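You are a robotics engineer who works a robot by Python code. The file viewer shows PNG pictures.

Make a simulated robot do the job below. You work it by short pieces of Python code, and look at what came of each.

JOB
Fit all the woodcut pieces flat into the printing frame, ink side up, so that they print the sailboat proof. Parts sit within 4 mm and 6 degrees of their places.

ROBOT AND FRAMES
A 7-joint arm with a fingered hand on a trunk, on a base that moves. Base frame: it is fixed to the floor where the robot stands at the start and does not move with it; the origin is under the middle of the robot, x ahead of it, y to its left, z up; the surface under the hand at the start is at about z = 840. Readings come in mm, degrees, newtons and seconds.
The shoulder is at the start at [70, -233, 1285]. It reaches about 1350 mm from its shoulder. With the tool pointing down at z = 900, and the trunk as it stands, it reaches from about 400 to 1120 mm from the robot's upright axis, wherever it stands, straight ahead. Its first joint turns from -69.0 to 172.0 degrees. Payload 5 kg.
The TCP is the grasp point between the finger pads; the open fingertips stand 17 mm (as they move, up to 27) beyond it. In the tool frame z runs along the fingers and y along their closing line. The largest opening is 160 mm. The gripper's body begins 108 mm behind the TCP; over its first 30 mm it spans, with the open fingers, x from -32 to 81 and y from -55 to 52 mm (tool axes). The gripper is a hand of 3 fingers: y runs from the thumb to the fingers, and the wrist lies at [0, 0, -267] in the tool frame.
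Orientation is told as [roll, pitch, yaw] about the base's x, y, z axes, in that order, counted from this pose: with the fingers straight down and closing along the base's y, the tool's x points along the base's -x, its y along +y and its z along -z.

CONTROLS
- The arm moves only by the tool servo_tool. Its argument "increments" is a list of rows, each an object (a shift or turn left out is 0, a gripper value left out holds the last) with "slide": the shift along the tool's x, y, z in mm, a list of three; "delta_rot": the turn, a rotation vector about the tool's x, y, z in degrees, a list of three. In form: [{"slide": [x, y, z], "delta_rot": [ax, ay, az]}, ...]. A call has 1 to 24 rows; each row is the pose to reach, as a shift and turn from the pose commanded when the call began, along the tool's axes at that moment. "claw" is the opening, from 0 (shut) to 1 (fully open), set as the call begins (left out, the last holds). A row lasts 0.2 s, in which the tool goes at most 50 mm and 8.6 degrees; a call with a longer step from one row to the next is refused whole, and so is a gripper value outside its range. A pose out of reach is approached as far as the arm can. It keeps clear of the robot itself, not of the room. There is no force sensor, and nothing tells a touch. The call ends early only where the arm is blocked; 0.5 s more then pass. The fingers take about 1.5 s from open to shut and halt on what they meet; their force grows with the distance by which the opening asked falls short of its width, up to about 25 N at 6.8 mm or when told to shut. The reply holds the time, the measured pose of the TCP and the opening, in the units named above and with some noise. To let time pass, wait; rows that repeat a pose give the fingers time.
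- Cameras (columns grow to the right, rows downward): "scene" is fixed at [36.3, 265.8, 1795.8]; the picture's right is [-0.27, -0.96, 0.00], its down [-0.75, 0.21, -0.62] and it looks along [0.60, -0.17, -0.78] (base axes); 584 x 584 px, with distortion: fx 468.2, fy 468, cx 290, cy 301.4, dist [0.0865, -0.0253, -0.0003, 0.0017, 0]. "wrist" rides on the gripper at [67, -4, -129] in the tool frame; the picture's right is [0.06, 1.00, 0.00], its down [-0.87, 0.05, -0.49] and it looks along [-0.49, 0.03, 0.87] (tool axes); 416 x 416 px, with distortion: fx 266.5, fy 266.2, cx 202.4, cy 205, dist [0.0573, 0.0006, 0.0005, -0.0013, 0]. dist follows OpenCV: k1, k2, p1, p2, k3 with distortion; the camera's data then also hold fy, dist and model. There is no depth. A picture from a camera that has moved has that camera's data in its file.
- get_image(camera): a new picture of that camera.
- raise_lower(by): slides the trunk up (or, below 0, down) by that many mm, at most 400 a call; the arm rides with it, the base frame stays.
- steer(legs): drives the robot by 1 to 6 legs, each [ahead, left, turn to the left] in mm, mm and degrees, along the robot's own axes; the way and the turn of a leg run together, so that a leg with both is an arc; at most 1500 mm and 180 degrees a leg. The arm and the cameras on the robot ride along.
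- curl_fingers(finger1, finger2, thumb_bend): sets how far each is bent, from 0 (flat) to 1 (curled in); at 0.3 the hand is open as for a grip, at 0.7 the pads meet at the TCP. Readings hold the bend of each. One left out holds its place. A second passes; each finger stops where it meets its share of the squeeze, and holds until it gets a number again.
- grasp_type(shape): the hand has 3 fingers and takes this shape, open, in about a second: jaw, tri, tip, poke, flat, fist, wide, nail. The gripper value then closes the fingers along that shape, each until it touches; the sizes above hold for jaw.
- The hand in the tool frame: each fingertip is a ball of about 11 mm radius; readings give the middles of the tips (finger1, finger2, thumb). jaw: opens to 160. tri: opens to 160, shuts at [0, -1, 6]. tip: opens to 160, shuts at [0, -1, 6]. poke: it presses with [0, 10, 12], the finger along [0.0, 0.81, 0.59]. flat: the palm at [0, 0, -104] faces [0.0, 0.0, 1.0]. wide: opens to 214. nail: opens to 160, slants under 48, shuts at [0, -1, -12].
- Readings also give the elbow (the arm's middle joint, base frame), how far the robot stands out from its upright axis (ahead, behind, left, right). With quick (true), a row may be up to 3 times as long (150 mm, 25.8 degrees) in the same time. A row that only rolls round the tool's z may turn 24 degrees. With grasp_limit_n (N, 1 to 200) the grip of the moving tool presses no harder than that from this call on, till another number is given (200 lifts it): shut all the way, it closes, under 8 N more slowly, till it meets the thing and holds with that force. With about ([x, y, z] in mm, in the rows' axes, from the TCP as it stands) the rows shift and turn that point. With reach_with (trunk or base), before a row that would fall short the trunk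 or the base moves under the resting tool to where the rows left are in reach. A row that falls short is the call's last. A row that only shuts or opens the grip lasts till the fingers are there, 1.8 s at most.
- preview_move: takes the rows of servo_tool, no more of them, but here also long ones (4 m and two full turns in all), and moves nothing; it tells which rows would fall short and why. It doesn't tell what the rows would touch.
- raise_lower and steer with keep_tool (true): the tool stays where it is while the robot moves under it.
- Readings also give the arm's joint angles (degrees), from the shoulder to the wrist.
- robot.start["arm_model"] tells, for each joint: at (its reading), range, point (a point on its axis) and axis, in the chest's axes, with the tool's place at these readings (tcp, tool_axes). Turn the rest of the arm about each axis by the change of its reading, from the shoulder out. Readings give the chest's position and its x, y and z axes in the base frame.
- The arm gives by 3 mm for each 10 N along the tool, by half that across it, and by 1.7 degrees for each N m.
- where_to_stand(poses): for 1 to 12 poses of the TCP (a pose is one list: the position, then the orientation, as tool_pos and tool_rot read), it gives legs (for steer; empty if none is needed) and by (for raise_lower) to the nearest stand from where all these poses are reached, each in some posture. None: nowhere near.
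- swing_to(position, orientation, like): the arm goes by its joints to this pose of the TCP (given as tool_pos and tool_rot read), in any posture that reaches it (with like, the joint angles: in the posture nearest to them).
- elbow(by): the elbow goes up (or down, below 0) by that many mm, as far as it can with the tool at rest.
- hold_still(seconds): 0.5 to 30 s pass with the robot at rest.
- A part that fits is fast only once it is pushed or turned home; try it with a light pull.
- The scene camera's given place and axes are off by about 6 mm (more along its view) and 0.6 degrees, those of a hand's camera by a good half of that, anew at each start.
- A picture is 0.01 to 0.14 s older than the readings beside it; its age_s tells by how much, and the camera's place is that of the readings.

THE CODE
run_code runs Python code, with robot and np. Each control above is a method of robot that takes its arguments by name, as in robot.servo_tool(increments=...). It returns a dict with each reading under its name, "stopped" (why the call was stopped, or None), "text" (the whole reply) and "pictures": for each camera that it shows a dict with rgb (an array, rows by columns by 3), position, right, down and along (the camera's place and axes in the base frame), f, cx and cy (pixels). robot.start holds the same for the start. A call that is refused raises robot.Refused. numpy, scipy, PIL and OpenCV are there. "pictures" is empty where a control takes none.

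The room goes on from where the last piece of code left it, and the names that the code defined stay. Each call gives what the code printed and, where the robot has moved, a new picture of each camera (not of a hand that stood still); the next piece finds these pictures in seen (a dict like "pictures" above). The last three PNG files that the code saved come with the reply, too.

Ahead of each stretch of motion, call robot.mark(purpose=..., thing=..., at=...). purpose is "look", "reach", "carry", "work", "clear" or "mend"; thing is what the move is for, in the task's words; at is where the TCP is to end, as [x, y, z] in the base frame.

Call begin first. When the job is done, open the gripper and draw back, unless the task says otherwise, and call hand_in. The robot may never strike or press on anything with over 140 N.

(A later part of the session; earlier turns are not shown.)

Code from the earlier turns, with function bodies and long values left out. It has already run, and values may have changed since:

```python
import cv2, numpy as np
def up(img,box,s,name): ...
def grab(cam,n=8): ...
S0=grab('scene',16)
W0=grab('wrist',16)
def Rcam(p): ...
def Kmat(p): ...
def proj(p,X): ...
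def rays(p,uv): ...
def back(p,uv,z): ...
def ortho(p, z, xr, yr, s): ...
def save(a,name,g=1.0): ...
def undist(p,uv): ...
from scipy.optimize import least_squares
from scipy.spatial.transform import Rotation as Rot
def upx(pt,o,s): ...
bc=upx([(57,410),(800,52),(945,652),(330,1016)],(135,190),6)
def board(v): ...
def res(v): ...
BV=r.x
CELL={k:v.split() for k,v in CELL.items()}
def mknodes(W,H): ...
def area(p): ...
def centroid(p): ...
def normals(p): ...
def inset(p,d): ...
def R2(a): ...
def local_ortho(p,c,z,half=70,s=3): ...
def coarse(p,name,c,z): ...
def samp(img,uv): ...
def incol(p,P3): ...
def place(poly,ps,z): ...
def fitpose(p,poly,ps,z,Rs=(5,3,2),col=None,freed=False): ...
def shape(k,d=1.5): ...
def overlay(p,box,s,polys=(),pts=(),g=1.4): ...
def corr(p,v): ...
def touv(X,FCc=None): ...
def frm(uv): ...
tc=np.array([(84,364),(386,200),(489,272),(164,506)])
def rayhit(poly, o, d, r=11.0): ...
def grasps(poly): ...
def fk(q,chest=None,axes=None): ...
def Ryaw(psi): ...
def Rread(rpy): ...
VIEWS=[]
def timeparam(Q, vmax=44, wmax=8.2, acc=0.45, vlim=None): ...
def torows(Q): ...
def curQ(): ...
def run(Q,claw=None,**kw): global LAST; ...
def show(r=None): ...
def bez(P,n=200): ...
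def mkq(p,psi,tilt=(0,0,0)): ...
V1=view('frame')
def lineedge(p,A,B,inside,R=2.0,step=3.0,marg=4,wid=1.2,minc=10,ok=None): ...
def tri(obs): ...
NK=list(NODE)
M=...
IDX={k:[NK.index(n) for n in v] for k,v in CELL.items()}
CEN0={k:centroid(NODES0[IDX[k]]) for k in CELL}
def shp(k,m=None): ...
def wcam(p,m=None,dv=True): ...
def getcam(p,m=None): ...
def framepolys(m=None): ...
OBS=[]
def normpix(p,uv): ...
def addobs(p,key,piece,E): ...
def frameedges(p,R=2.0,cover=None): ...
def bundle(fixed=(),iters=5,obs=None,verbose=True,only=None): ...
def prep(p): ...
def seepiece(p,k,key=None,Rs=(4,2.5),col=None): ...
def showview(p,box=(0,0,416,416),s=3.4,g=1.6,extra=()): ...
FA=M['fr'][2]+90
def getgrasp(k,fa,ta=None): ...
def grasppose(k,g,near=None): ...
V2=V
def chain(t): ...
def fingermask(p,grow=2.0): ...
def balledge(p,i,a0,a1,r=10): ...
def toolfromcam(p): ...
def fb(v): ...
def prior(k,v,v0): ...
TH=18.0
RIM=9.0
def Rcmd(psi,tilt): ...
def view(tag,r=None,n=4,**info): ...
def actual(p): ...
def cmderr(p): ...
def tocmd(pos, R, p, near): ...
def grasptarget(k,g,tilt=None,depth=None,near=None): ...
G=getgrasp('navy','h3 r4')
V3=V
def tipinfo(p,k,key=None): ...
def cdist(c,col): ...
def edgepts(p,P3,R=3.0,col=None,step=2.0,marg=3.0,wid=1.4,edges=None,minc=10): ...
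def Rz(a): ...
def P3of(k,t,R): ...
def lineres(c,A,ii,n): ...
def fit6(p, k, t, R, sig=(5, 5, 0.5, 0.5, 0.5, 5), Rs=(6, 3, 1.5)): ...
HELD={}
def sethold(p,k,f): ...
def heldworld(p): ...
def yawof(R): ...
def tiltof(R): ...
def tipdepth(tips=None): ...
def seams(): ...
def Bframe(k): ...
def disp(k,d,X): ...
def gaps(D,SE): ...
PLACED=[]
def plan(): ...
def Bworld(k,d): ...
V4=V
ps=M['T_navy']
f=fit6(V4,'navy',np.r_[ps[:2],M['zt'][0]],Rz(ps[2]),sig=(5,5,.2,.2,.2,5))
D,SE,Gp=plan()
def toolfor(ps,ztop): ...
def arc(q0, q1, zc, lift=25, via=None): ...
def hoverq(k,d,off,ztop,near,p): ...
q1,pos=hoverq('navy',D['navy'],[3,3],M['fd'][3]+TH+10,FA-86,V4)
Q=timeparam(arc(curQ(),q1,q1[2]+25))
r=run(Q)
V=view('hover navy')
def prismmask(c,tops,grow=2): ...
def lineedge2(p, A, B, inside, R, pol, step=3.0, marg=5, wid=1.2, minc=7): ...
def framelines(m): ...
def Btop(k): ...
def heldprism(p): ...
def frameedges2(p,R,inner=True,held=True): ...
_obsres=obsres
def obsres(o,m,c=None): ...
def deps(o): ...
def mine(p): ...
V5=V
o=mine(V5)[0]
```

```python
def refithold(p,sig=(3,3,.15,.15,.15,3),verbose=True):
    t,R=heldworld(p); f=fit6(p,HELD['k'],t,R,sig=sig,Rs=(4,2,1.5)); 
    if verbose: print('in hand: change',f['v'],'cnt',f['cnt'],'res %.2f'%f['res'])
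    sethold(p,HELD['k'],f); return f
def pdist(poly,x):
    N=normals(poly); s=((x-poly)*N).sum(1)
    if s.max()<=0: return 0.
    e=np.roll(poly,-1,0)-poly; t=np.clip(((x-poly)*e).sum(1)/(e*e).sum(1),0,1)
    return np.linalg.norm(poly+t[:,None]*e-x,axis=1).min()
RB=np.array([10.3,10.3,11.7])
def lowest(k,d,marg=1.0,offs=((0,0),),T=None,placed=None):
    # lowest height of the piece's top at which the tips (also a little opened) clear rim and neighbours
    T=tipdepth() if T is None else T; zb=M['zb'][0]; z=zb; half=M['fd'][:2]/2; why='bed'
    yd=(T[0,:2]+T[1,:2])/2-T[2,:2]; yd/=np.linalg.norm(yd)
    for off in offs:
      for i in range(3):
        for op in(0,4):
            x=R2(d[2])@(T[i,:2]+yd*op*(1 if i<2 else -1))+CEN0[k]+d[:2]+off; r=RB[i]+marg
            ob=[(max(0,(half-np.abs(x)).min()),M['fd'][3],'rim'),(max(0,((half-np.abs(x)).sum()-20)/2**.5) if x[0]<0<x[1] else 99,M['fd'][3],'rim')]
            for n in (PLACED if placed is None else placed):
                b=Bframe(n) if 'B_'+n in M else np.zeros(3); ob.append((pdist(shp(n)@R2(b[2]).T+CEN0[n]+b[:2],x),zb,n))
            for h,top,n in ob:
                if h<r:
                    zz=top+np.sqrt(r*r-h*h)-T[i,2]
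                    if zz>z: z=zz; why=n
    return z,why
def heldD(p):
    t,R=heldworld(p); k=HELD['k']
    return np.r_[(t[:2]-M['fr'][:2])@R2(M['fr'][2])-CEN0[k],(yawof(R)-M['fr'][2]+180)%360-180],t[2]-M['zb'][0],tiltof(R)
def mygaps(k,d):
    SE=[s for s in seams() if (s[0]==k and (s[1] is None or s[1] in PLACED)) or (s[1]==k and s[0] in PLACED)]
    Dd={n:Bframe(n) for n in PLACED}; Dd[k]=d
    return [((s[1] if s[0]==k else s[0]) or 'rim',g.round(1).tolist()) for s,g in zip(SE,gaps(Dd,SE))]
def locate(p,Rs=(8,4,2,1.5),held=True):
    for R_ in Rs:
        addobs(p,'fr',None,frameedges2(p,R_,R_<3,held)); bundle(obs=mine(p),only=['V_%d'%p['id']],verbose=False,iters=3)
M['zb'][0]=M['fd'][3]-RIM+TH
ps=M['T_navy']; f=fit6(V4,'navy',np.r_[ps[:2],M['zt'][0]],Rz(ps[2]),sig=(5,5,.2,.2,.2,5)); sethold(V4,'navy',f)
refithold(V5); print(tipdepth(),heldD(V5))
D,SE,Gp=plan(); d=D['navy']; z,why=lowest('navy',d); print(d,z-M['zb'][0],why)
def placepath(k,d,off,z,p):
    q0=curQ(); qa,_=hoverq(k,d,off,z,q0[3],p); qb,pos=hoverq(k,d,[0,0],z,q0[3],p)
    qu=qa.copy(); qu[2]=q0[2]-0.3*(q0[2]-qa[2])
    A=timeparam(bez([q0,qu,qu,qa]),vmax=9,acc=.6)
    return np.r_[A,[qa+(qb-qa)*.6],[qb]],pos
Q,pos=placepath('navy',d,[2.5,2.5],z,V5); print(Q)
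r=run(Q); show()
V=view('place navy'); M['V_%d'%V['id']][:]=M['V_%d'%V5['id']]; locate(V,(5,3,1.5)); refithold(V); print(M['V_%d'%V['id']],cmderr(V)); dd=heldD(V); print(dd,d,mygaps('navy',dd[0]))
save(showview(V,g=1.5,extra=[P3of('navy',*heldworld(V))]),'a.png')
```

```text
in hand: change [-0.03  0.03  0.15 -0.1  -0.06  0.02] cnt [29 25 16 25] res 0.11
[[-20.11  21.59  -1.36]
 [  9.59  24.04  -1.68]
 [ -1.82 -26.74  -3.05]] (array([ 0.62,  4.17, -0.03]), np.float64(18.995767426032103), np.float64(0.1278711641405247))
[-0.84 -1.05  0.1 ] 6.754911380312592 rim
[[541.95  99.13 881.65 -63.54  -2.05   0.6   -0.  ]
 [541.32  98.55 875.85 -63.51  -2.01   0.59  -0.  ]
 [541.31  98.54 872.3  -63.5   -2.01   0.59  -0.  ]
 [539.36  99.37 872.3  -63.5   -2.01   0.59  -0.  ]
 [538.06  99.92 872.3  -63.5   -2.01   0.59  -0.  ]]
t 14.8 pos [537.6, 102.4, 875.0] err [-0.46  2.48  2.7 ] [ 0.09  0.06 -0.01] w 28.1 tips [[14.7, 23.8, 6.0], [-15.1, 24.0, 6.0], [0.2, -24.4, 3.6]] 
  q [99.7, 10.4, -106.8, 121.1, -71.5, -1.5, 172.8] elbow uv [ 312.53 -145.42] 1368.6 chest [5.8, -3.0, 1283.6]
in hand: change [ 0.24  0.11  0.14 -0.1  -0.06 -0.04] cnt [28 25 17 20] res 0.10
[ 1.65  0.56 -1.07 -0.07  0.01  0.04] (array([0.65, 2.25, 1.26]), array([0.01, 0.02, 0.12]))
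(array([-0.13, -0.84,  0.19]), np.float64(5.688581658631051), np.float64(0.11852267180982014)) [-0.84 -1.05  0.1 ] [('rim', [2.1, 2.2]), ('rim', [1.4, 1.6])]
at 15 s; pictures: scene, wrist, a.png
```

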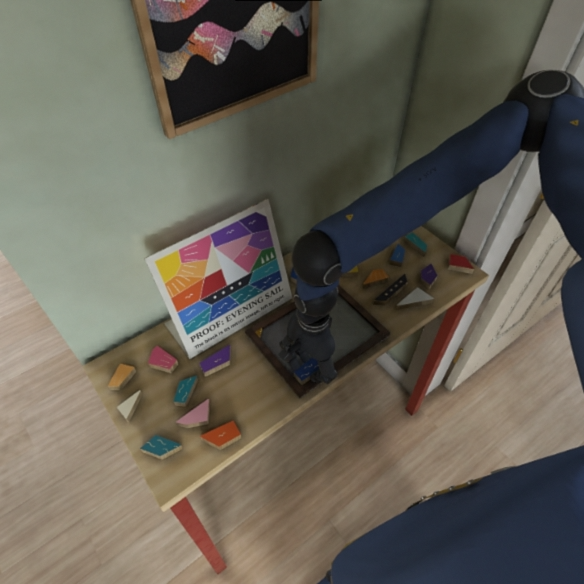

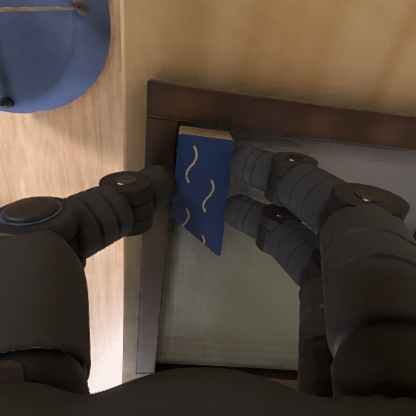

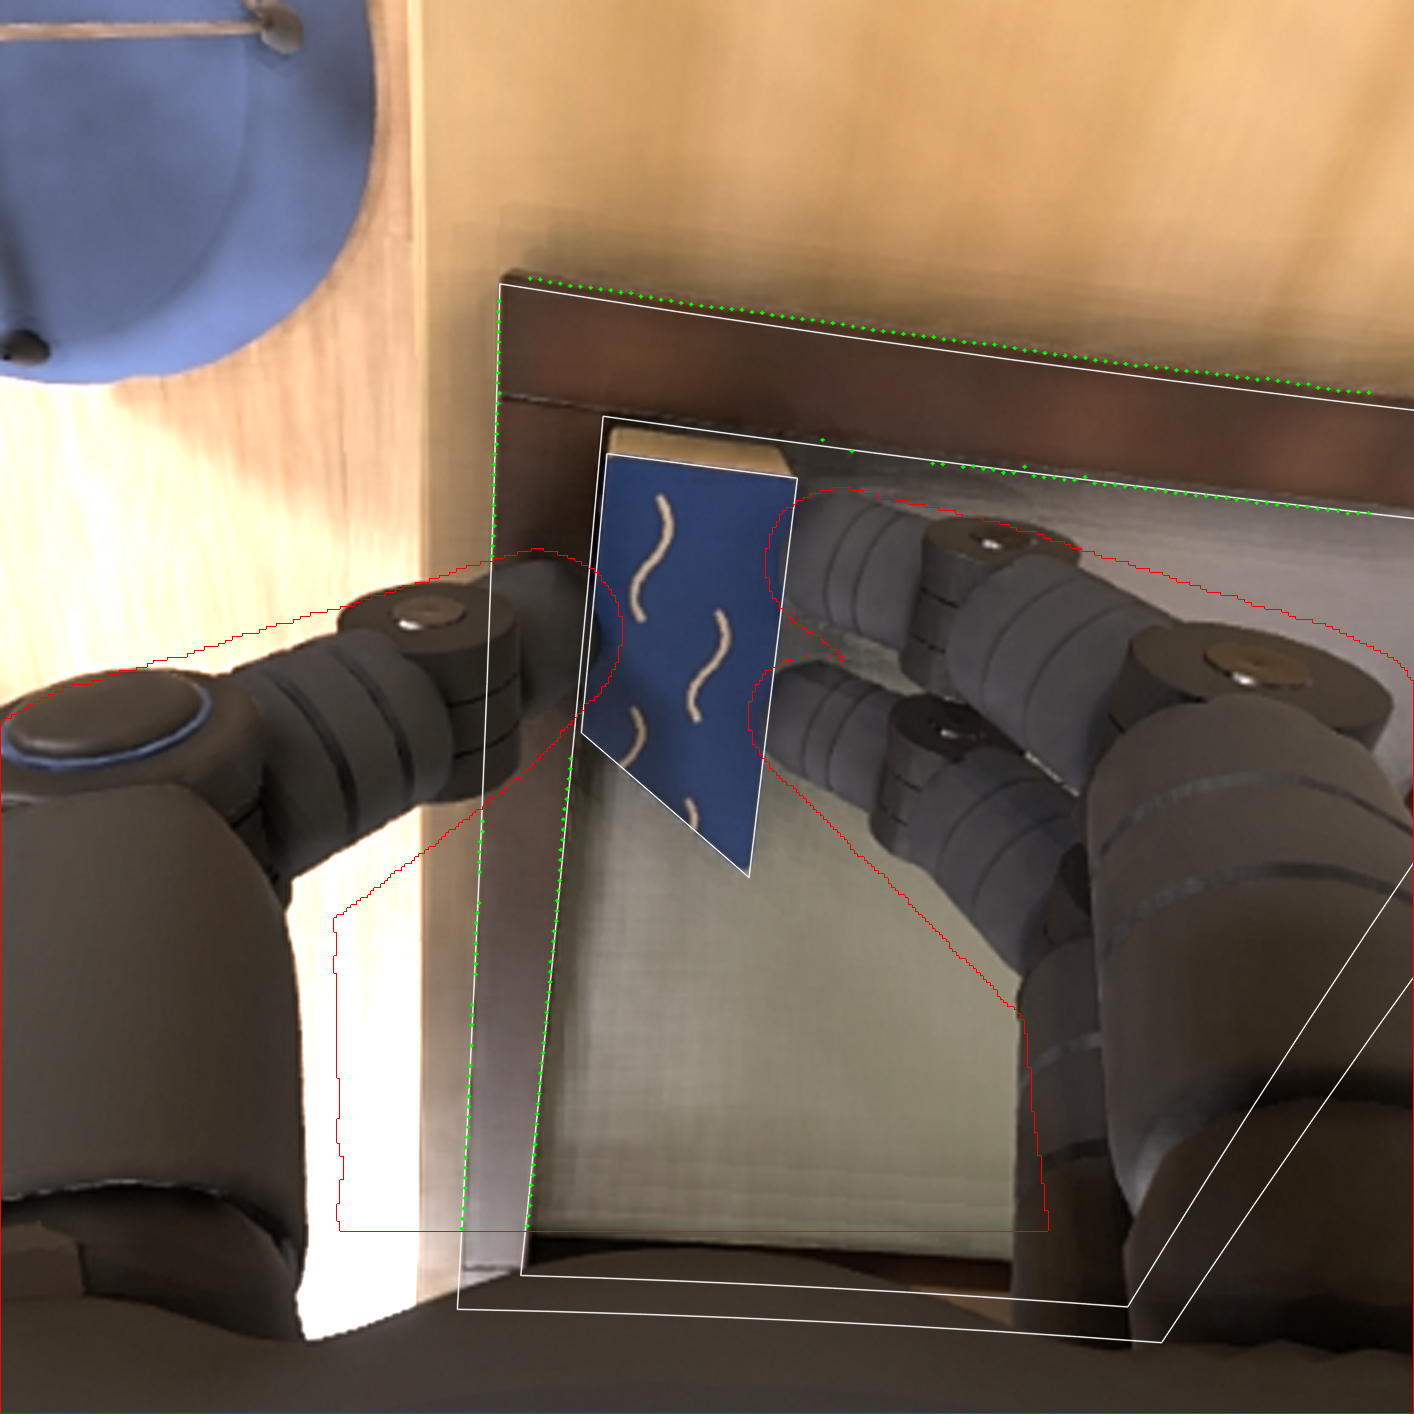

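```python
V6=V
PALM=(np.array([(0,1300),(300,1337),(400,1312),(500,1272),(600,1253),(680,1249),(780,1255),(880,1280),(960,1312),(1050,1340),(1414,1350),(1414,1414),(0,1414)])/3.4).astype(np.int32)
def chain(t):
    sg=np.sign(t[1]); a=abs(t[1]); f=np.clip((a-32)/58,-0.5,1.1); t=np.array([t[0],t[1],6.2 if sg>0 else 5.0])
    if sg>0: return [(t,10.8),(t+[0,sg*(15-10*f),-22-4*f],13),(np.array([t[0],sg*(63+14*f),-52-6*f]),15.5),(np.array([t[0],sg*54,-102]),16.5)]
    return [(t,12.2),(t+[0,sg*(12-12*f),-24-4*f],15.5),(np.array([t[0],sg*(62+14*f),-56-6*f]),19),(np.array([t[0],sg*49,-102]),20)]
def fingermask(p,grow=1):
    c=wcam(p,dv=False); m=np.zeros((416,416),np.uint8); an=np.linspace(0,2*np.pi,16,endpoint=False)[:,None]
    for t in p['tips']:
        ch=chain(t)
        for (a,r0_),(b,r1_) in zip(ch[:-1],ch[1:]):
            for s in np.linspace(0,1,10):
                X=p['tool_pos']+p['tool_R']@(a+s*(b-a)); rr=r0_+s*(r1_-r0_)
                d=X-c['position']; d=d/np.linalg.norm(d); e1=np.cross(d,[0.3,.5,.1]); e1/=np.linalg.norm(e1); e2=np.cross(d,e1)
                uv=proj(c,X+rr*(np.cos(an)*e1+np.sin(an)*e2)); uv=uv[uv[:,0]>-5000]
                if len(uv)>2: cv2.fillConvexPoly(m,cv2.convexHull(np.round(uv).astype(np.int32)),1)
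    cv2.fillPoly(m,[PALM],1)
    g=int(grow); return cv2.dilate(m,cv2.getStructuringElement(cv2.MORPH_ELLIPSE,(2*g+1,2*g+1)))
for p in VIEWS: p['mask']=fingermask(p)
locate(V5,(2,1.5)); locate(V6,(2.5,1.5)); print(M['V_%d'%V5['id']],M['V_%d'%V6['id']],heldD(V6))
save(showview(V6,(120,330,330,400),7,g=2.2),'b.png')
robot.mark(purpose='clear',thing='navy woodcut piece',at=LAST['tool_pos'])
r=run(curQ()[None],claw=(G['w']+8)/160); show()
M['B_navy']=Bworld('navy',heldD(V6)[0]); HELD.clear(); PLACED.append('navy')
V=view('released navy'); M['V_%d'%V['id']][:]=M['V_%d'%V6['id']]; locate(V,(3,1.5))
ps=M['B_navy']; f=fit6(V,'navy',np.r_[ps[:2],M['zb'][0]],Rz(ps[2]),sig=(5,5,3,3,3,5)); print(f['v'],f['sd'],f['cnt'],f['res'])
print(seepiece(V,'navy','B_navy'),M['B_navy'])
save(showview(V,g=1.5),'a.png')
```

```text
[ 1.28  0.27 -0.56  0.05  0.12  0.05] [ 1.62  0.85  0.05 -0.16 -0.08  0.04] (array([-0.4 , -0.75,  0.19]), np.float64(6.820321251927226), np.float64(0.2361180813807464))
t 16.2 pos [536.8, 101.5, 875.0] err [-1.26  1.58  2.7 ] [-0.04  0.11  0.1 ] w 38.2 tips [[14.6, 29.9, 7.6], [-14.7, 29.1, 6.7], [0.6, -30.6, 3.8]] 
  q [99.7, 10.4, -106.8, 121.2, -71.5, -1.5, 172.9] elbow uv [ 312.53 -145.42] 1368.6 chest [5.8, -2.9, 1283.6]
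[-0.37  0.71 -0.56  0.51 -0.3   0.11] [0.1  0.13 0.39 0.54 0.79 0.12] [53 24 36 21] 0.09131447434457497
(array([540.94, 100.6 , -67.6 ]), 136, np.float64(0.10408683297400856)) [541.42  99.71 -67.75]
at 16 s; pictures: scene, wrist, b.png, a.png
```

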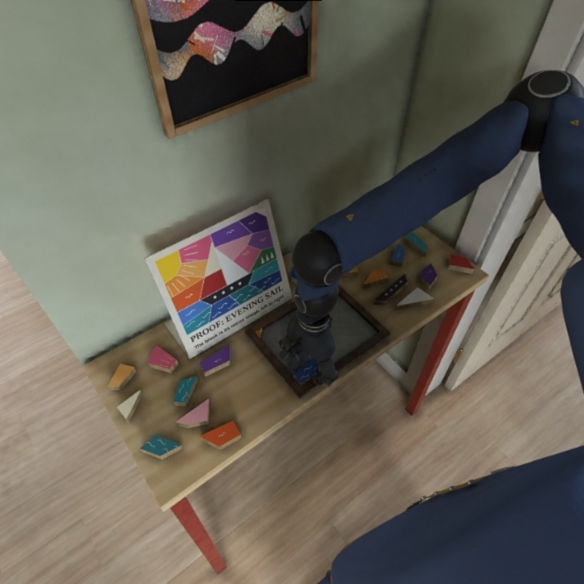

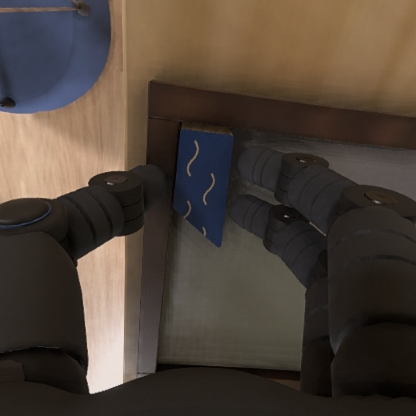

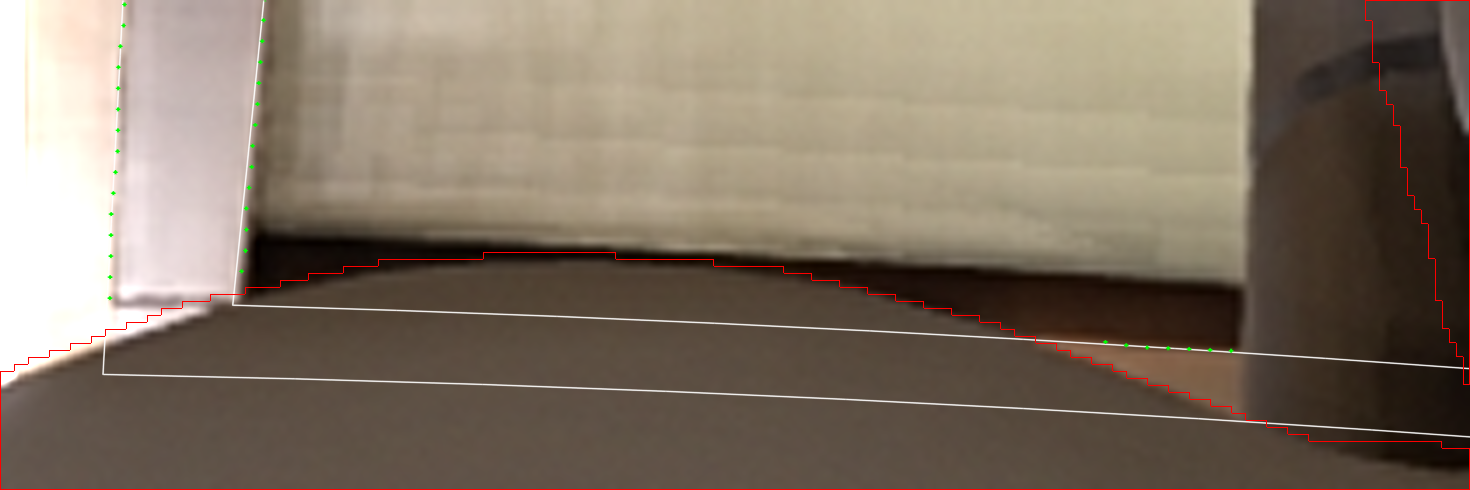

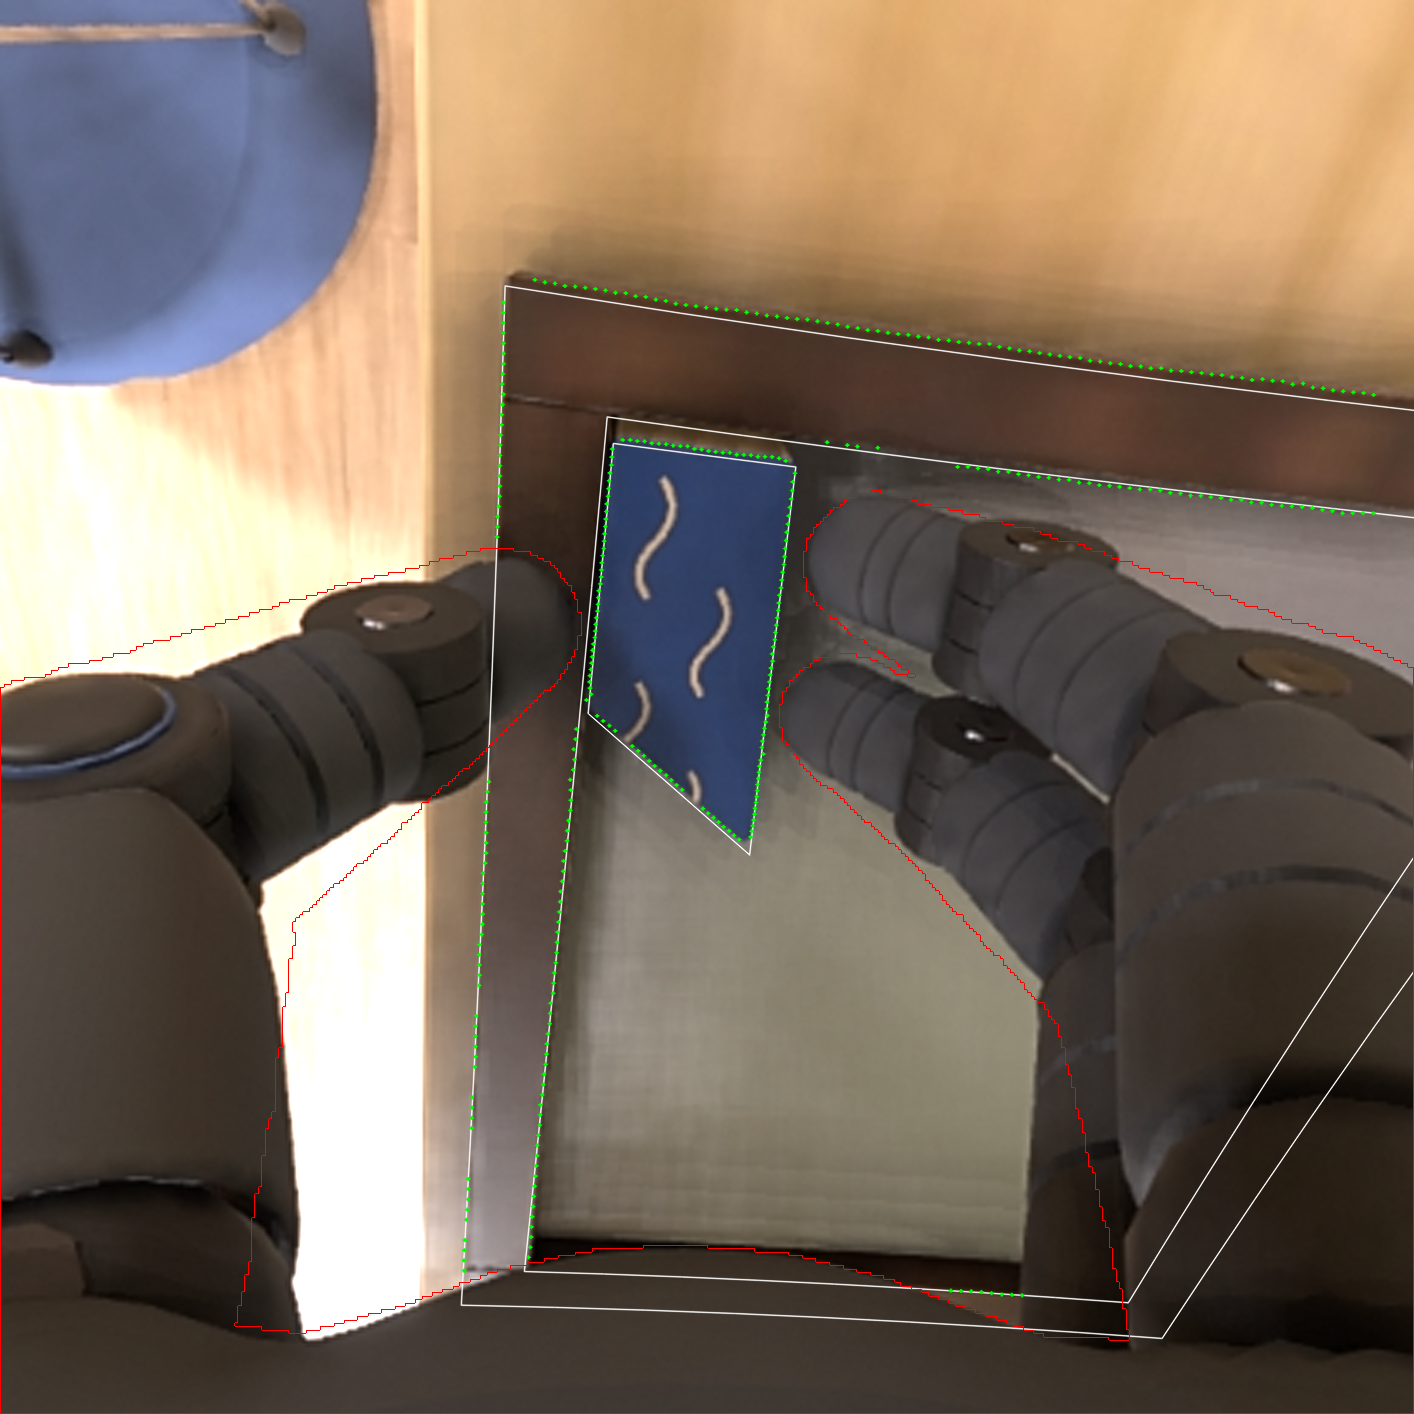

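```python
V7=V
SD=bundle(iters=4); FC=M['fr'][:2].copy(); FA=M['fr'][2]+90
print(Bframe('navy'),mygaps('navy',Bframe('navy')))
SC=getcam(S0); zT=M['zt'][0]-TH
print('table',touv(back(SC,tc,zT)))
print('board foot',touv(back(SC,bc[2:],zT)))
c=getcam(W0); print('stand foot W0',touv(back(c,upx([(978,290),(1022,580)],(0,0),3.4),zT)),'table back edge',touv(back(c,upx([(180,846),(700,706),(1150,575)],(0,0),3.4),zT)))
c=getcam(V1); print('stand foot V1',touv(back(c,upx([(440,782),(315,978),(1003,1055)],(0,0),3.4),zT)))
def res(v):
    o,ex,ey=board(v); w,h=v[5:7]; X=np.array([o+ey*h,o+ey*h+ex*w,o+ex*w,o]); return np.r_[(proj(SC,X)-bc).ravel(),(o[2]-zT)]
r=least_squares(res,BV); o,ex,ey=board(r.x); print(r.x,touv(o),touv(o+ex*r.x[5]),touv(o+ey*r.x[6]),(o+ey*r.x[6])[2])
for nm,px,z in [('baseboard floor',upx([(68,1200),(168,1296)],(360,60),4),0),('casing foot',upx([(170,1297),(215,1335),(262,1340),(325,1305)],(360,60),4),0)]:
    print(nm,touv(back(SC,px,z)))
for px in upx([(219,55),(165,330),(120,550)],(360,60),4):
    d=rays(SC,[px])[0]; a=touv(SC['position']); b=touv(SC['position']+d)-a
    print('corner ray: v at u=515,525,535',[round(a[1]+b[1]*(u-a[0])/b[0]) for u in(515,525,535)])
for nm,pp in(('casing left edge',[(650,57),(382,745)]),('casing right edge',[(815,57),(470,805)])):
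  for px in upx(pp,(360,60),4):
    d=rays(SC,[px])[0]; a=touv(SC['position']); b=touv(SC['position']+d)-a
    print(nm,'v at u=505,515',[round(a[1]+b[1]*(u-a[0])/b[0]) for u in(505,515)])
for k in CELL: print(k,touv(M['T_'+k]),end='; ')
S=grab('scene',4); save(overlay(S,(255,215,375,395),8,g=2),'a.png')
```

```text
median res 0.106
he [ 0.31  2.55 -4.64 -0.13  0.14  0.1 ] +- [0.38 0.38 0.33 0.08 0.11 0.15]
sc [-0.71  2.15 -2.21  0.52  0.39  0.55] +- [3.13 3.24 4.04 0.16 0.2  0.17]
fr [639.74  47.11 -67.9 ] +- [0.58 0.57 0.17]
fd [241.1  181.08  17.23 855.94] +- [0.72 0.61 0.09 0.78]
zt [857.59] +- [0.88]
zb [863.69] +- [0.94]
d [0.1] +- [0.22]
layout [237.47 176.96]
[-0.87 -0.76  0.29] [('rim', [1.0, 1.1]), ('rim', [1.2, 1.5])]
table [[-480.48  264.4 ]
 [ 482.91  260.2 ]
 [ 491.61 -118.62]
 [-477.85 -127.22]]
board foot [[  20.97  127.53]
 [-281.05  128.27]]
stand foot W0 [[ 18.2  127.65]
 [ 19.04 256.13]] table back edge [[473.97 265.36]
 [181.46 272.46]
 [-36.07 272.53]]
stand foot V1 [[  18.2   131.11]
 [  18.19  261.36]
 [-284.69  127.1 ]]
[653.01 355.29 839.59  21.98  17.88 301.29 284.47] [-280.56  128.22] [ 20.74 127.6 ] [-280.38  215.58] 1110.3153334324354
baseboard floor [[507.66 158.89]
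 [510.2   10.42]]
casing foot [[511.02   8.34]
 [516.41 -50.49]
 [550.94 -83.18]
 [633.4  -94.26]]
corner ray: v at u=515,525,535 [279, 287, 295]
corner ray: v at u=515,525,535 [276, 284, 291]
corner ray: v at u=515,525,535 [274, 282, 290]
casing left edge v at u=505,515 [8, 13]
casing left edge v at u=505,515 [5, 10]
casing right edge v at u=505,515 [-68, -64]
casing right edge v at u=505,515 [-71, -67]
yellow [199.   112.27]; magenta [-334.9   158.95]; lorange [-426.89  175.84]; orange [234.31  42.15]; redor [-317.96  -81.09]; red [445.22 -53.56]; cream [-444.     97.49]; white [263.61 -69.12]; purple1 [-235.6    80.43]; dpurple [347.24 -35.1 ]; lpink [-339.3   -10.52]; purple2 [408.3  200.74]; pink [292.41 180.91]; green [185.03 188.34]; hull [238.33 -13.64]; lblue [336.26  64.84]; teal1 [-330.65   56.84]; blue [ 82.   180.16]; teal2 [-431.91  -24.4 ]; navy [-214.67  -39.8 ]; teal3 [410.97  68.88];
at 16 s; pictures: a.png
```

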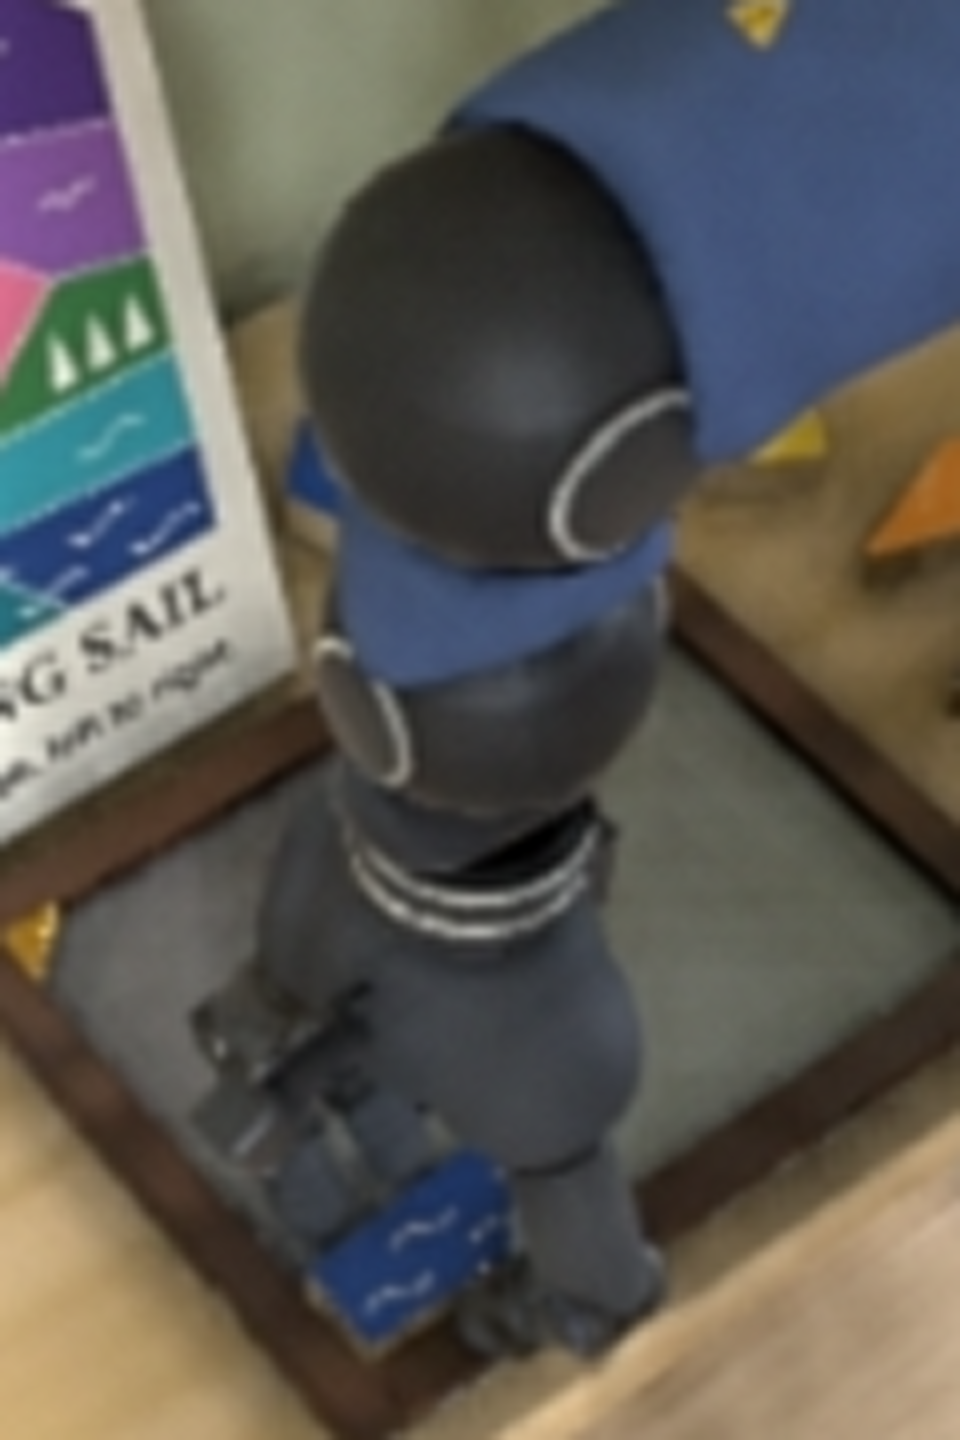

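```python
c=wcam(V3,dv=False); ct=V3['tool_R'].T@(c['position']-V3['tool_pos'])
for nm,px,xs in[('f distal',(1068,543),(25,27)),('f middle',(1335,682),(27,29)),('t distal',(360,610),(13,15)),('t middle',(55,715),(16,19))]:
    d=V3['tool_R'].T@rays(c,upx([px],(0,0),3.4))[0]; print(nm,[(ct+d*(x-ct[0])/d[0]).round(0).tolist() for x in xs])
def handspheres(w):
    S=[]
    for t in([15,w/2+10,6],[-15,w/2+10,6],[0,-w/2-12,5]):
        ch=chain(np.array(t,float))
        for (a,r0_),(b,r1_) in zip(ch[:-1],ch[1:]):
            for s in np.linspace(0,1,5): S.append([*(a+s*(b-a)),r0_+s*(r1_-r0_)])
    for y in(-25,0,25):
        for z in(-120,-140): S.append([0,y,z,35])
    for y in(-14,6):
        for z in(-118,-140): S.append([69,y,z,14])
    for z in(-170,-210): S.append([0,0,z,40])
    for z in(-260,-300): S.append([0,0,z,52])
    return np.array(S,float)
def envclear(pos,R,w,detail=False):
    S=handspheres(w); X=pos+S[:,:3]@R.T; uv=touv(X); u,v,z=uv[:,0],uv[:,1],X[:,2]; r=S[:,3]
    tri_=np.array([[127,839],[262,839],[216,1111.]])
    dt=np.array([pdist(tri_,np.array([a,b])) for a,b in zip(v,z)]); du=np.maximum(0,np.maximum(-284-u,u-21))
    d=dict(stand=np.hypot(dt,du)-r,back=278-v-r,right=np.hypot(np.maximum(0,521-u),np.maximum(0,-85-v))-r,casing=np.hypot(np.maximum(0,505-u),np.maximum(0,np.maximum(v-12,-85-v)))-r)
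    k=min(d,key=lambda k:d[k].min()); return round(float(d[k].min()),1),k
def tipclear(k,pos,R,w,others=None):
    T=pos+np.array([[15,w/2+10,6],[-15,w/2+10,6],[0,-w/2-12,5]])@R.T; best=(99,None)
    for n in CELL:
        if n==k or n in PLACED or (others is not None and n not in others): continue
        P_=place(shp(n),M['T_'+n],0)[:,:2]
        for i in range(3):
            d=pdist(P_,T[i,:2])-RB[i]
            if d<best[0]: best=(round(float(d),1),n)
    return best
TILT=np.zeros(3); DEPTH=1.0
def grasptarget(k,g,tilt=None,depth=None,near=None):
    tilt=TILT if tilt is None else np.array(tilt,float); depth=DEPTH if depth is None else depth
    c,psi=grasppose(k,g,near); R=Rcmd(psi,tilt)
    return np.r_[c,M['zt'][0]-depth]-R@np.array([0,-1.0,5.6]),R,psi
for k in CELL:
    if k in PLACED: continue
    c=CELL[k]
    for g in grasps(shp(k)):
        pos,R,psi=grasptarget(k,g,near=FA+80); ph=(g['phi']+100)%360-100
        p2=np.r_[frm(CEN0[k]+g['c']),M['zb'][0]+10]
        print('%-8s F %s %s T %s %s'%(k,c[g['fe']],c[(g['fe']+1)%len(c)],c[g['te']],c[(g['te']+1)%len(c)]),'s %.0f al %.0f m %.1f w %.0f | pick %.0f'%(g['s'],g['al'],g['m'],g['w'],psi-FA),envclear(pos,R,g['w']+16),tipclear(k,pos,R,g['w']+16),'| place %.0f'%ph,envclear(p2,Ryaw(FA+ph),g['w']+8))
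```

```text
f distal [[25.0, 54.0, -9.0], [27.0, 51.0, -15.0]]
f middle [[27.0, 63.0, -54.0], [29.0, 60.0, -58.0]]
t distal [[13.0, -45.0, -19.0], [15.0, -43.0, -24.0]]
t middle [[16.0, -63.0, -54.0], [19.0, -60.0, -59.0]]
yellow   F l1 TL T t1 s1 s -0 al 8 m 7.1 w 44 | pick 58 (91.1, 'back') (14.5, 'orange') | place 180 (59.3, 'stand')
yellow   F TL t1 T s2 l1 s 1 al 11 m 6.2 w 45 | pick 148 (85.0, 'back') (9.5, 'orange') | place -90 (50.4, 'stand')
magenta  F t1 t2 T j1 s1 s 0 al 20 m 12.3 w 41 | pick 196 (-16.0, 'stand') (21.7, 'lorange') | place -90 (7.6, 'stand')
magenta  F j1 s1 T t1 t2 s 0 al 20 m 8.4 w 41 | pick 35 (-19.0, 'stand') (21.9, 'lorange') | place 110 (7.3, 'stand')
lorange  F s1 j1 T j2 s2 s 0 al 14 m 8.7 w 30 | pick 116 (28.0, 'back') (14.5, 'cream') | place -70 (43.6, 'stand')
lorange  F j2 s2 T s1 j1 s 0 al 14 m 11.6 w 30 | pick -50 (28.6, 'back') (21.0, 'cream') | place 123 (43.9, 'stand')
lorange  F j1 j2 T s2 s1 s -3 al 16 m 2.9 w 55 | pick 218 (32.7, 'back') (16.6, 'magenta') | place 31 (87.9, 'stand')
orange   F j2 l2 T l1 s2 s 7 al 7 m 5.8 w 35 | pick 73 (156.0, 'back') (-4.4, 'hull') | place 86 (86.7, 'stand')
redor    F l2 j2 T h1 l3 s 0 al 4 m 15.6 w 38 | pick 260 (147.8, 'stand') (-4.2, 'lpink') | place -94 (96.3, 'stand')
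redor    F h1 l3 T l2 j2 s 5 al 4 m 7.9 w 38 | pick 84 (147.8, 'stand') (9.0, 'lpink') | place 90 (103.5, 'stand')
redor    F l3 l2 T j2 h1 s -2 al 31 m 2.8 w 63 | pick 174 (166.6, 'stand') (27.7, 'teal2') | place 180 (111.5, 'stand')
red      F m4 h1 T j2 m3 s 0 al 0 m 11.2 w 41 | pick 38 (-10.3, 'casing') (35.8, 'dpurple') | place 90 (79.4, 'stand')
red      F j2 m3 T m4 h1 s 7 al 0 m 4.2 w 41 | pick 218 (-13.5, 'casing') (41.7, 'dpurple') | place -90 (80.6, 'stand')
red      F m3 m4 T h1 j2 s -2 al 31 m 5.5 w 53 | pick -52 (7.1, 'casing') (18.9, 'dpurple') | place 0 (113.8, 'stand')
cream    F j2 m1 T m1 m3 s 2 al 31 m 7.9 w 27 | pick 129 (93.7, 'stand') (23.0, 'lorange') | place 211 (62.8, 'stand')
cream    F m1 m3 T j2 m1 s -2 al 31 m 7.8 w 26 | pick -82 (99.5, 'back') (11.9, 'lorange') | place 0 (72.0, 'stand')
white    F m2 k5 T m4 m2 s 0 al 31 m 12.6 w 37 | pick 65 (157.7, 'casing') (-0.8, 'hull') | place -31 (89.8, 'stand')
white    F m4 m2 T m2 k5 s 0 al 31 m 14.8 w 37 | pick -84 (189.4, 'casing') (-1.3, 'hull') | place 180 (88.7, 'stand')
purple1  F t2 t3 T k1 m2 s 0 al 7 m 9.2 w 34 | pick 84 (-7.5, 'stand') (34.2, 'teal1') | place -90 (4.5, 'stand')
purple1  F k1 m2 T t2 t3 s 0 al 7 m 20.8 w 34 | pick -90 (-7.9, 'stand') (49.1, 'teal1') | place 97 (3.1, 'stand')
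dpurple  F k1 t3 T c1 c2 s 13 al 17 m 6.3 w 37 | pick 153 (70.5, 'casing') (12.5, 'hull') | place 151 (17.1, 'stand')
dpurple  F t3 c1 T r1 k1 s -12 al 15 m 3.5 w 40 | pick -88 (93.4, 'casing') (20.1, 'teal3') | place -90 (6.7, 'stand')
dpurple  F r1 k1 T c1 c2 s -12 al 29 m 5.1 w 38 | pick 107 (86.5, 'casing') (15.3, 'hull') | place 105 (12.8, 'stand')
lpink    F m2 k1 T k2 k3 s 2 al 30 m 7.9 w 36 | pick -87 (90.2, 'stand') (-3.5, 'redor') | place -83 (36.7, 'stand')
lpink    F k2 k3 T m2 k1 s -0 al 30 m 7.0 w 36 | pick 63 (87.0, 'stand') (-2.2, 'redor') | place 67 (37.4, 'stand')
purple2  F k4 k2 T k1 r1 s 9 al 30 m 3.7 w 37 | pick 94 (-4.7, 'back') (49.1, 'teal3') | place 134 (57.4, 'stand')
pink     F k5 k3 T k2 k4 s 0 al 15 m 10.5 w 49 | pick 180 (14.1, 'back') (5.5, 'green') | place 149 (86.5, 'stand')
pink     F k4 k5 T k3 k2 s 0 al 17 m 11.9 w 45 | pick 81 (13.9, 'back') (34.0, 'yellow') | place 49 (79.3, 'stand')
pink     F k3 k2 T k4 k5 s -4 al 17 m 6.9 w 47 | pick -82 (14.1, 'back') (49.3, 'green') | place 247 (69.1, 'stand')
pink     F k2 k4 T k5 k3 s 4 al 15 m 3.5 w 50 | pick -14 (49.3, 'back') (7.4, 'green') | place -46 (76.9, 'stand')
green    F r3 k5 T k4 r2 s -6 al 11 m 6.1 w 34 | pick 101 (8.5, 'back') (12.7, 'yellow') | place 90 (83.1, 'stand')
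hull     F h1 h2 T h3 h4 s 0 al 0 m 44.0 w 23 | pick -82 (202.9, 'stand') (-5.5, 'orange') | place -90 (113.0, 'stand')
hull     F h3 h4 T h1 h2 s 0 al 0 m 29.1 w 23 | pick 97 (183.2, 'casing') (-1.6, 'white') | place 90 (111.3, 'stand')
lblue    F h4 l4 T l3 h1 s 0 al 9 m 15.7 w 29 | pick -62 (120.9, 'casing') (34.1, 'teal3') | place 81 (135.7, 'stand')
lblue    F l3 h1 T h4 l4 s -2 al 9 m 8.0 w 30 | pick 126 (104.7, 'casing') (20.6, 'teal3') | place -90 (127.0, 'stand')
teal1    F l4 h4 T b1 BL s 0 al 9 m 14.6 w 29 | pick 127 (45.6, 'stand') (7.2, 'lpink') | place -99 (153.0, 'stand')
teal1    F b1 BL T l4 h4 s 4 al 9 m 7.8 w 29 | pick -44 (65.6, 'stand') (14.8, 'lpink') | place 90 (156.4, 'stand')
blue     F b2 b1 T h4 h5 s 0 al 0 m 19.4 w 35 | pick 134 (-2.6, 'stand') (33.4, 'green') | place 90 (138.3, 'stand')
blue     F h4 h5 T b2 b1 s 1 al 0 m 5.4 w 35 | pick -46 (-12.2, 'stand') (45.6, 'green') | place -90 (139.7, 'stand')
teal2    F b3 b2 T h5 h3 s -4 al 0 m 8.0 w 35 | pick 213 (144.6, 'stand') (10.1, 'lpink') | place 90 (137.9, 'stand')
teal2    F h5 h3 T b3 b2 s -11 al 0 m 8.2 w 35 | pick 33 (144.7, 'stand') (12.6, 'lpink') | place -90 (139.6, 'stand')
teal2    F b2 h5 T h3 b3 s 11 al 16 m 3.6 w 44 | pick -81 (170.0, 'stand') (44.0, 'lpink') | place 156 (148.2, 'stand')
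teal3    F h2 r3 T r4 h3 s 0 al 4 m 11.8 w 26 | pick 175 (29.2, 'right') (4.9, 'lblue') | place -90 (114.2, 'stand')
teal3    F r4 h3 T h2 r3 s 0 al 4 m 19.8 w 26 | pick -1 (29.2, 'right') (5.7, 'lblue') | place 94 (112.6, 'stand')
at 16 s; pictures: none, as the robot has not moved
```

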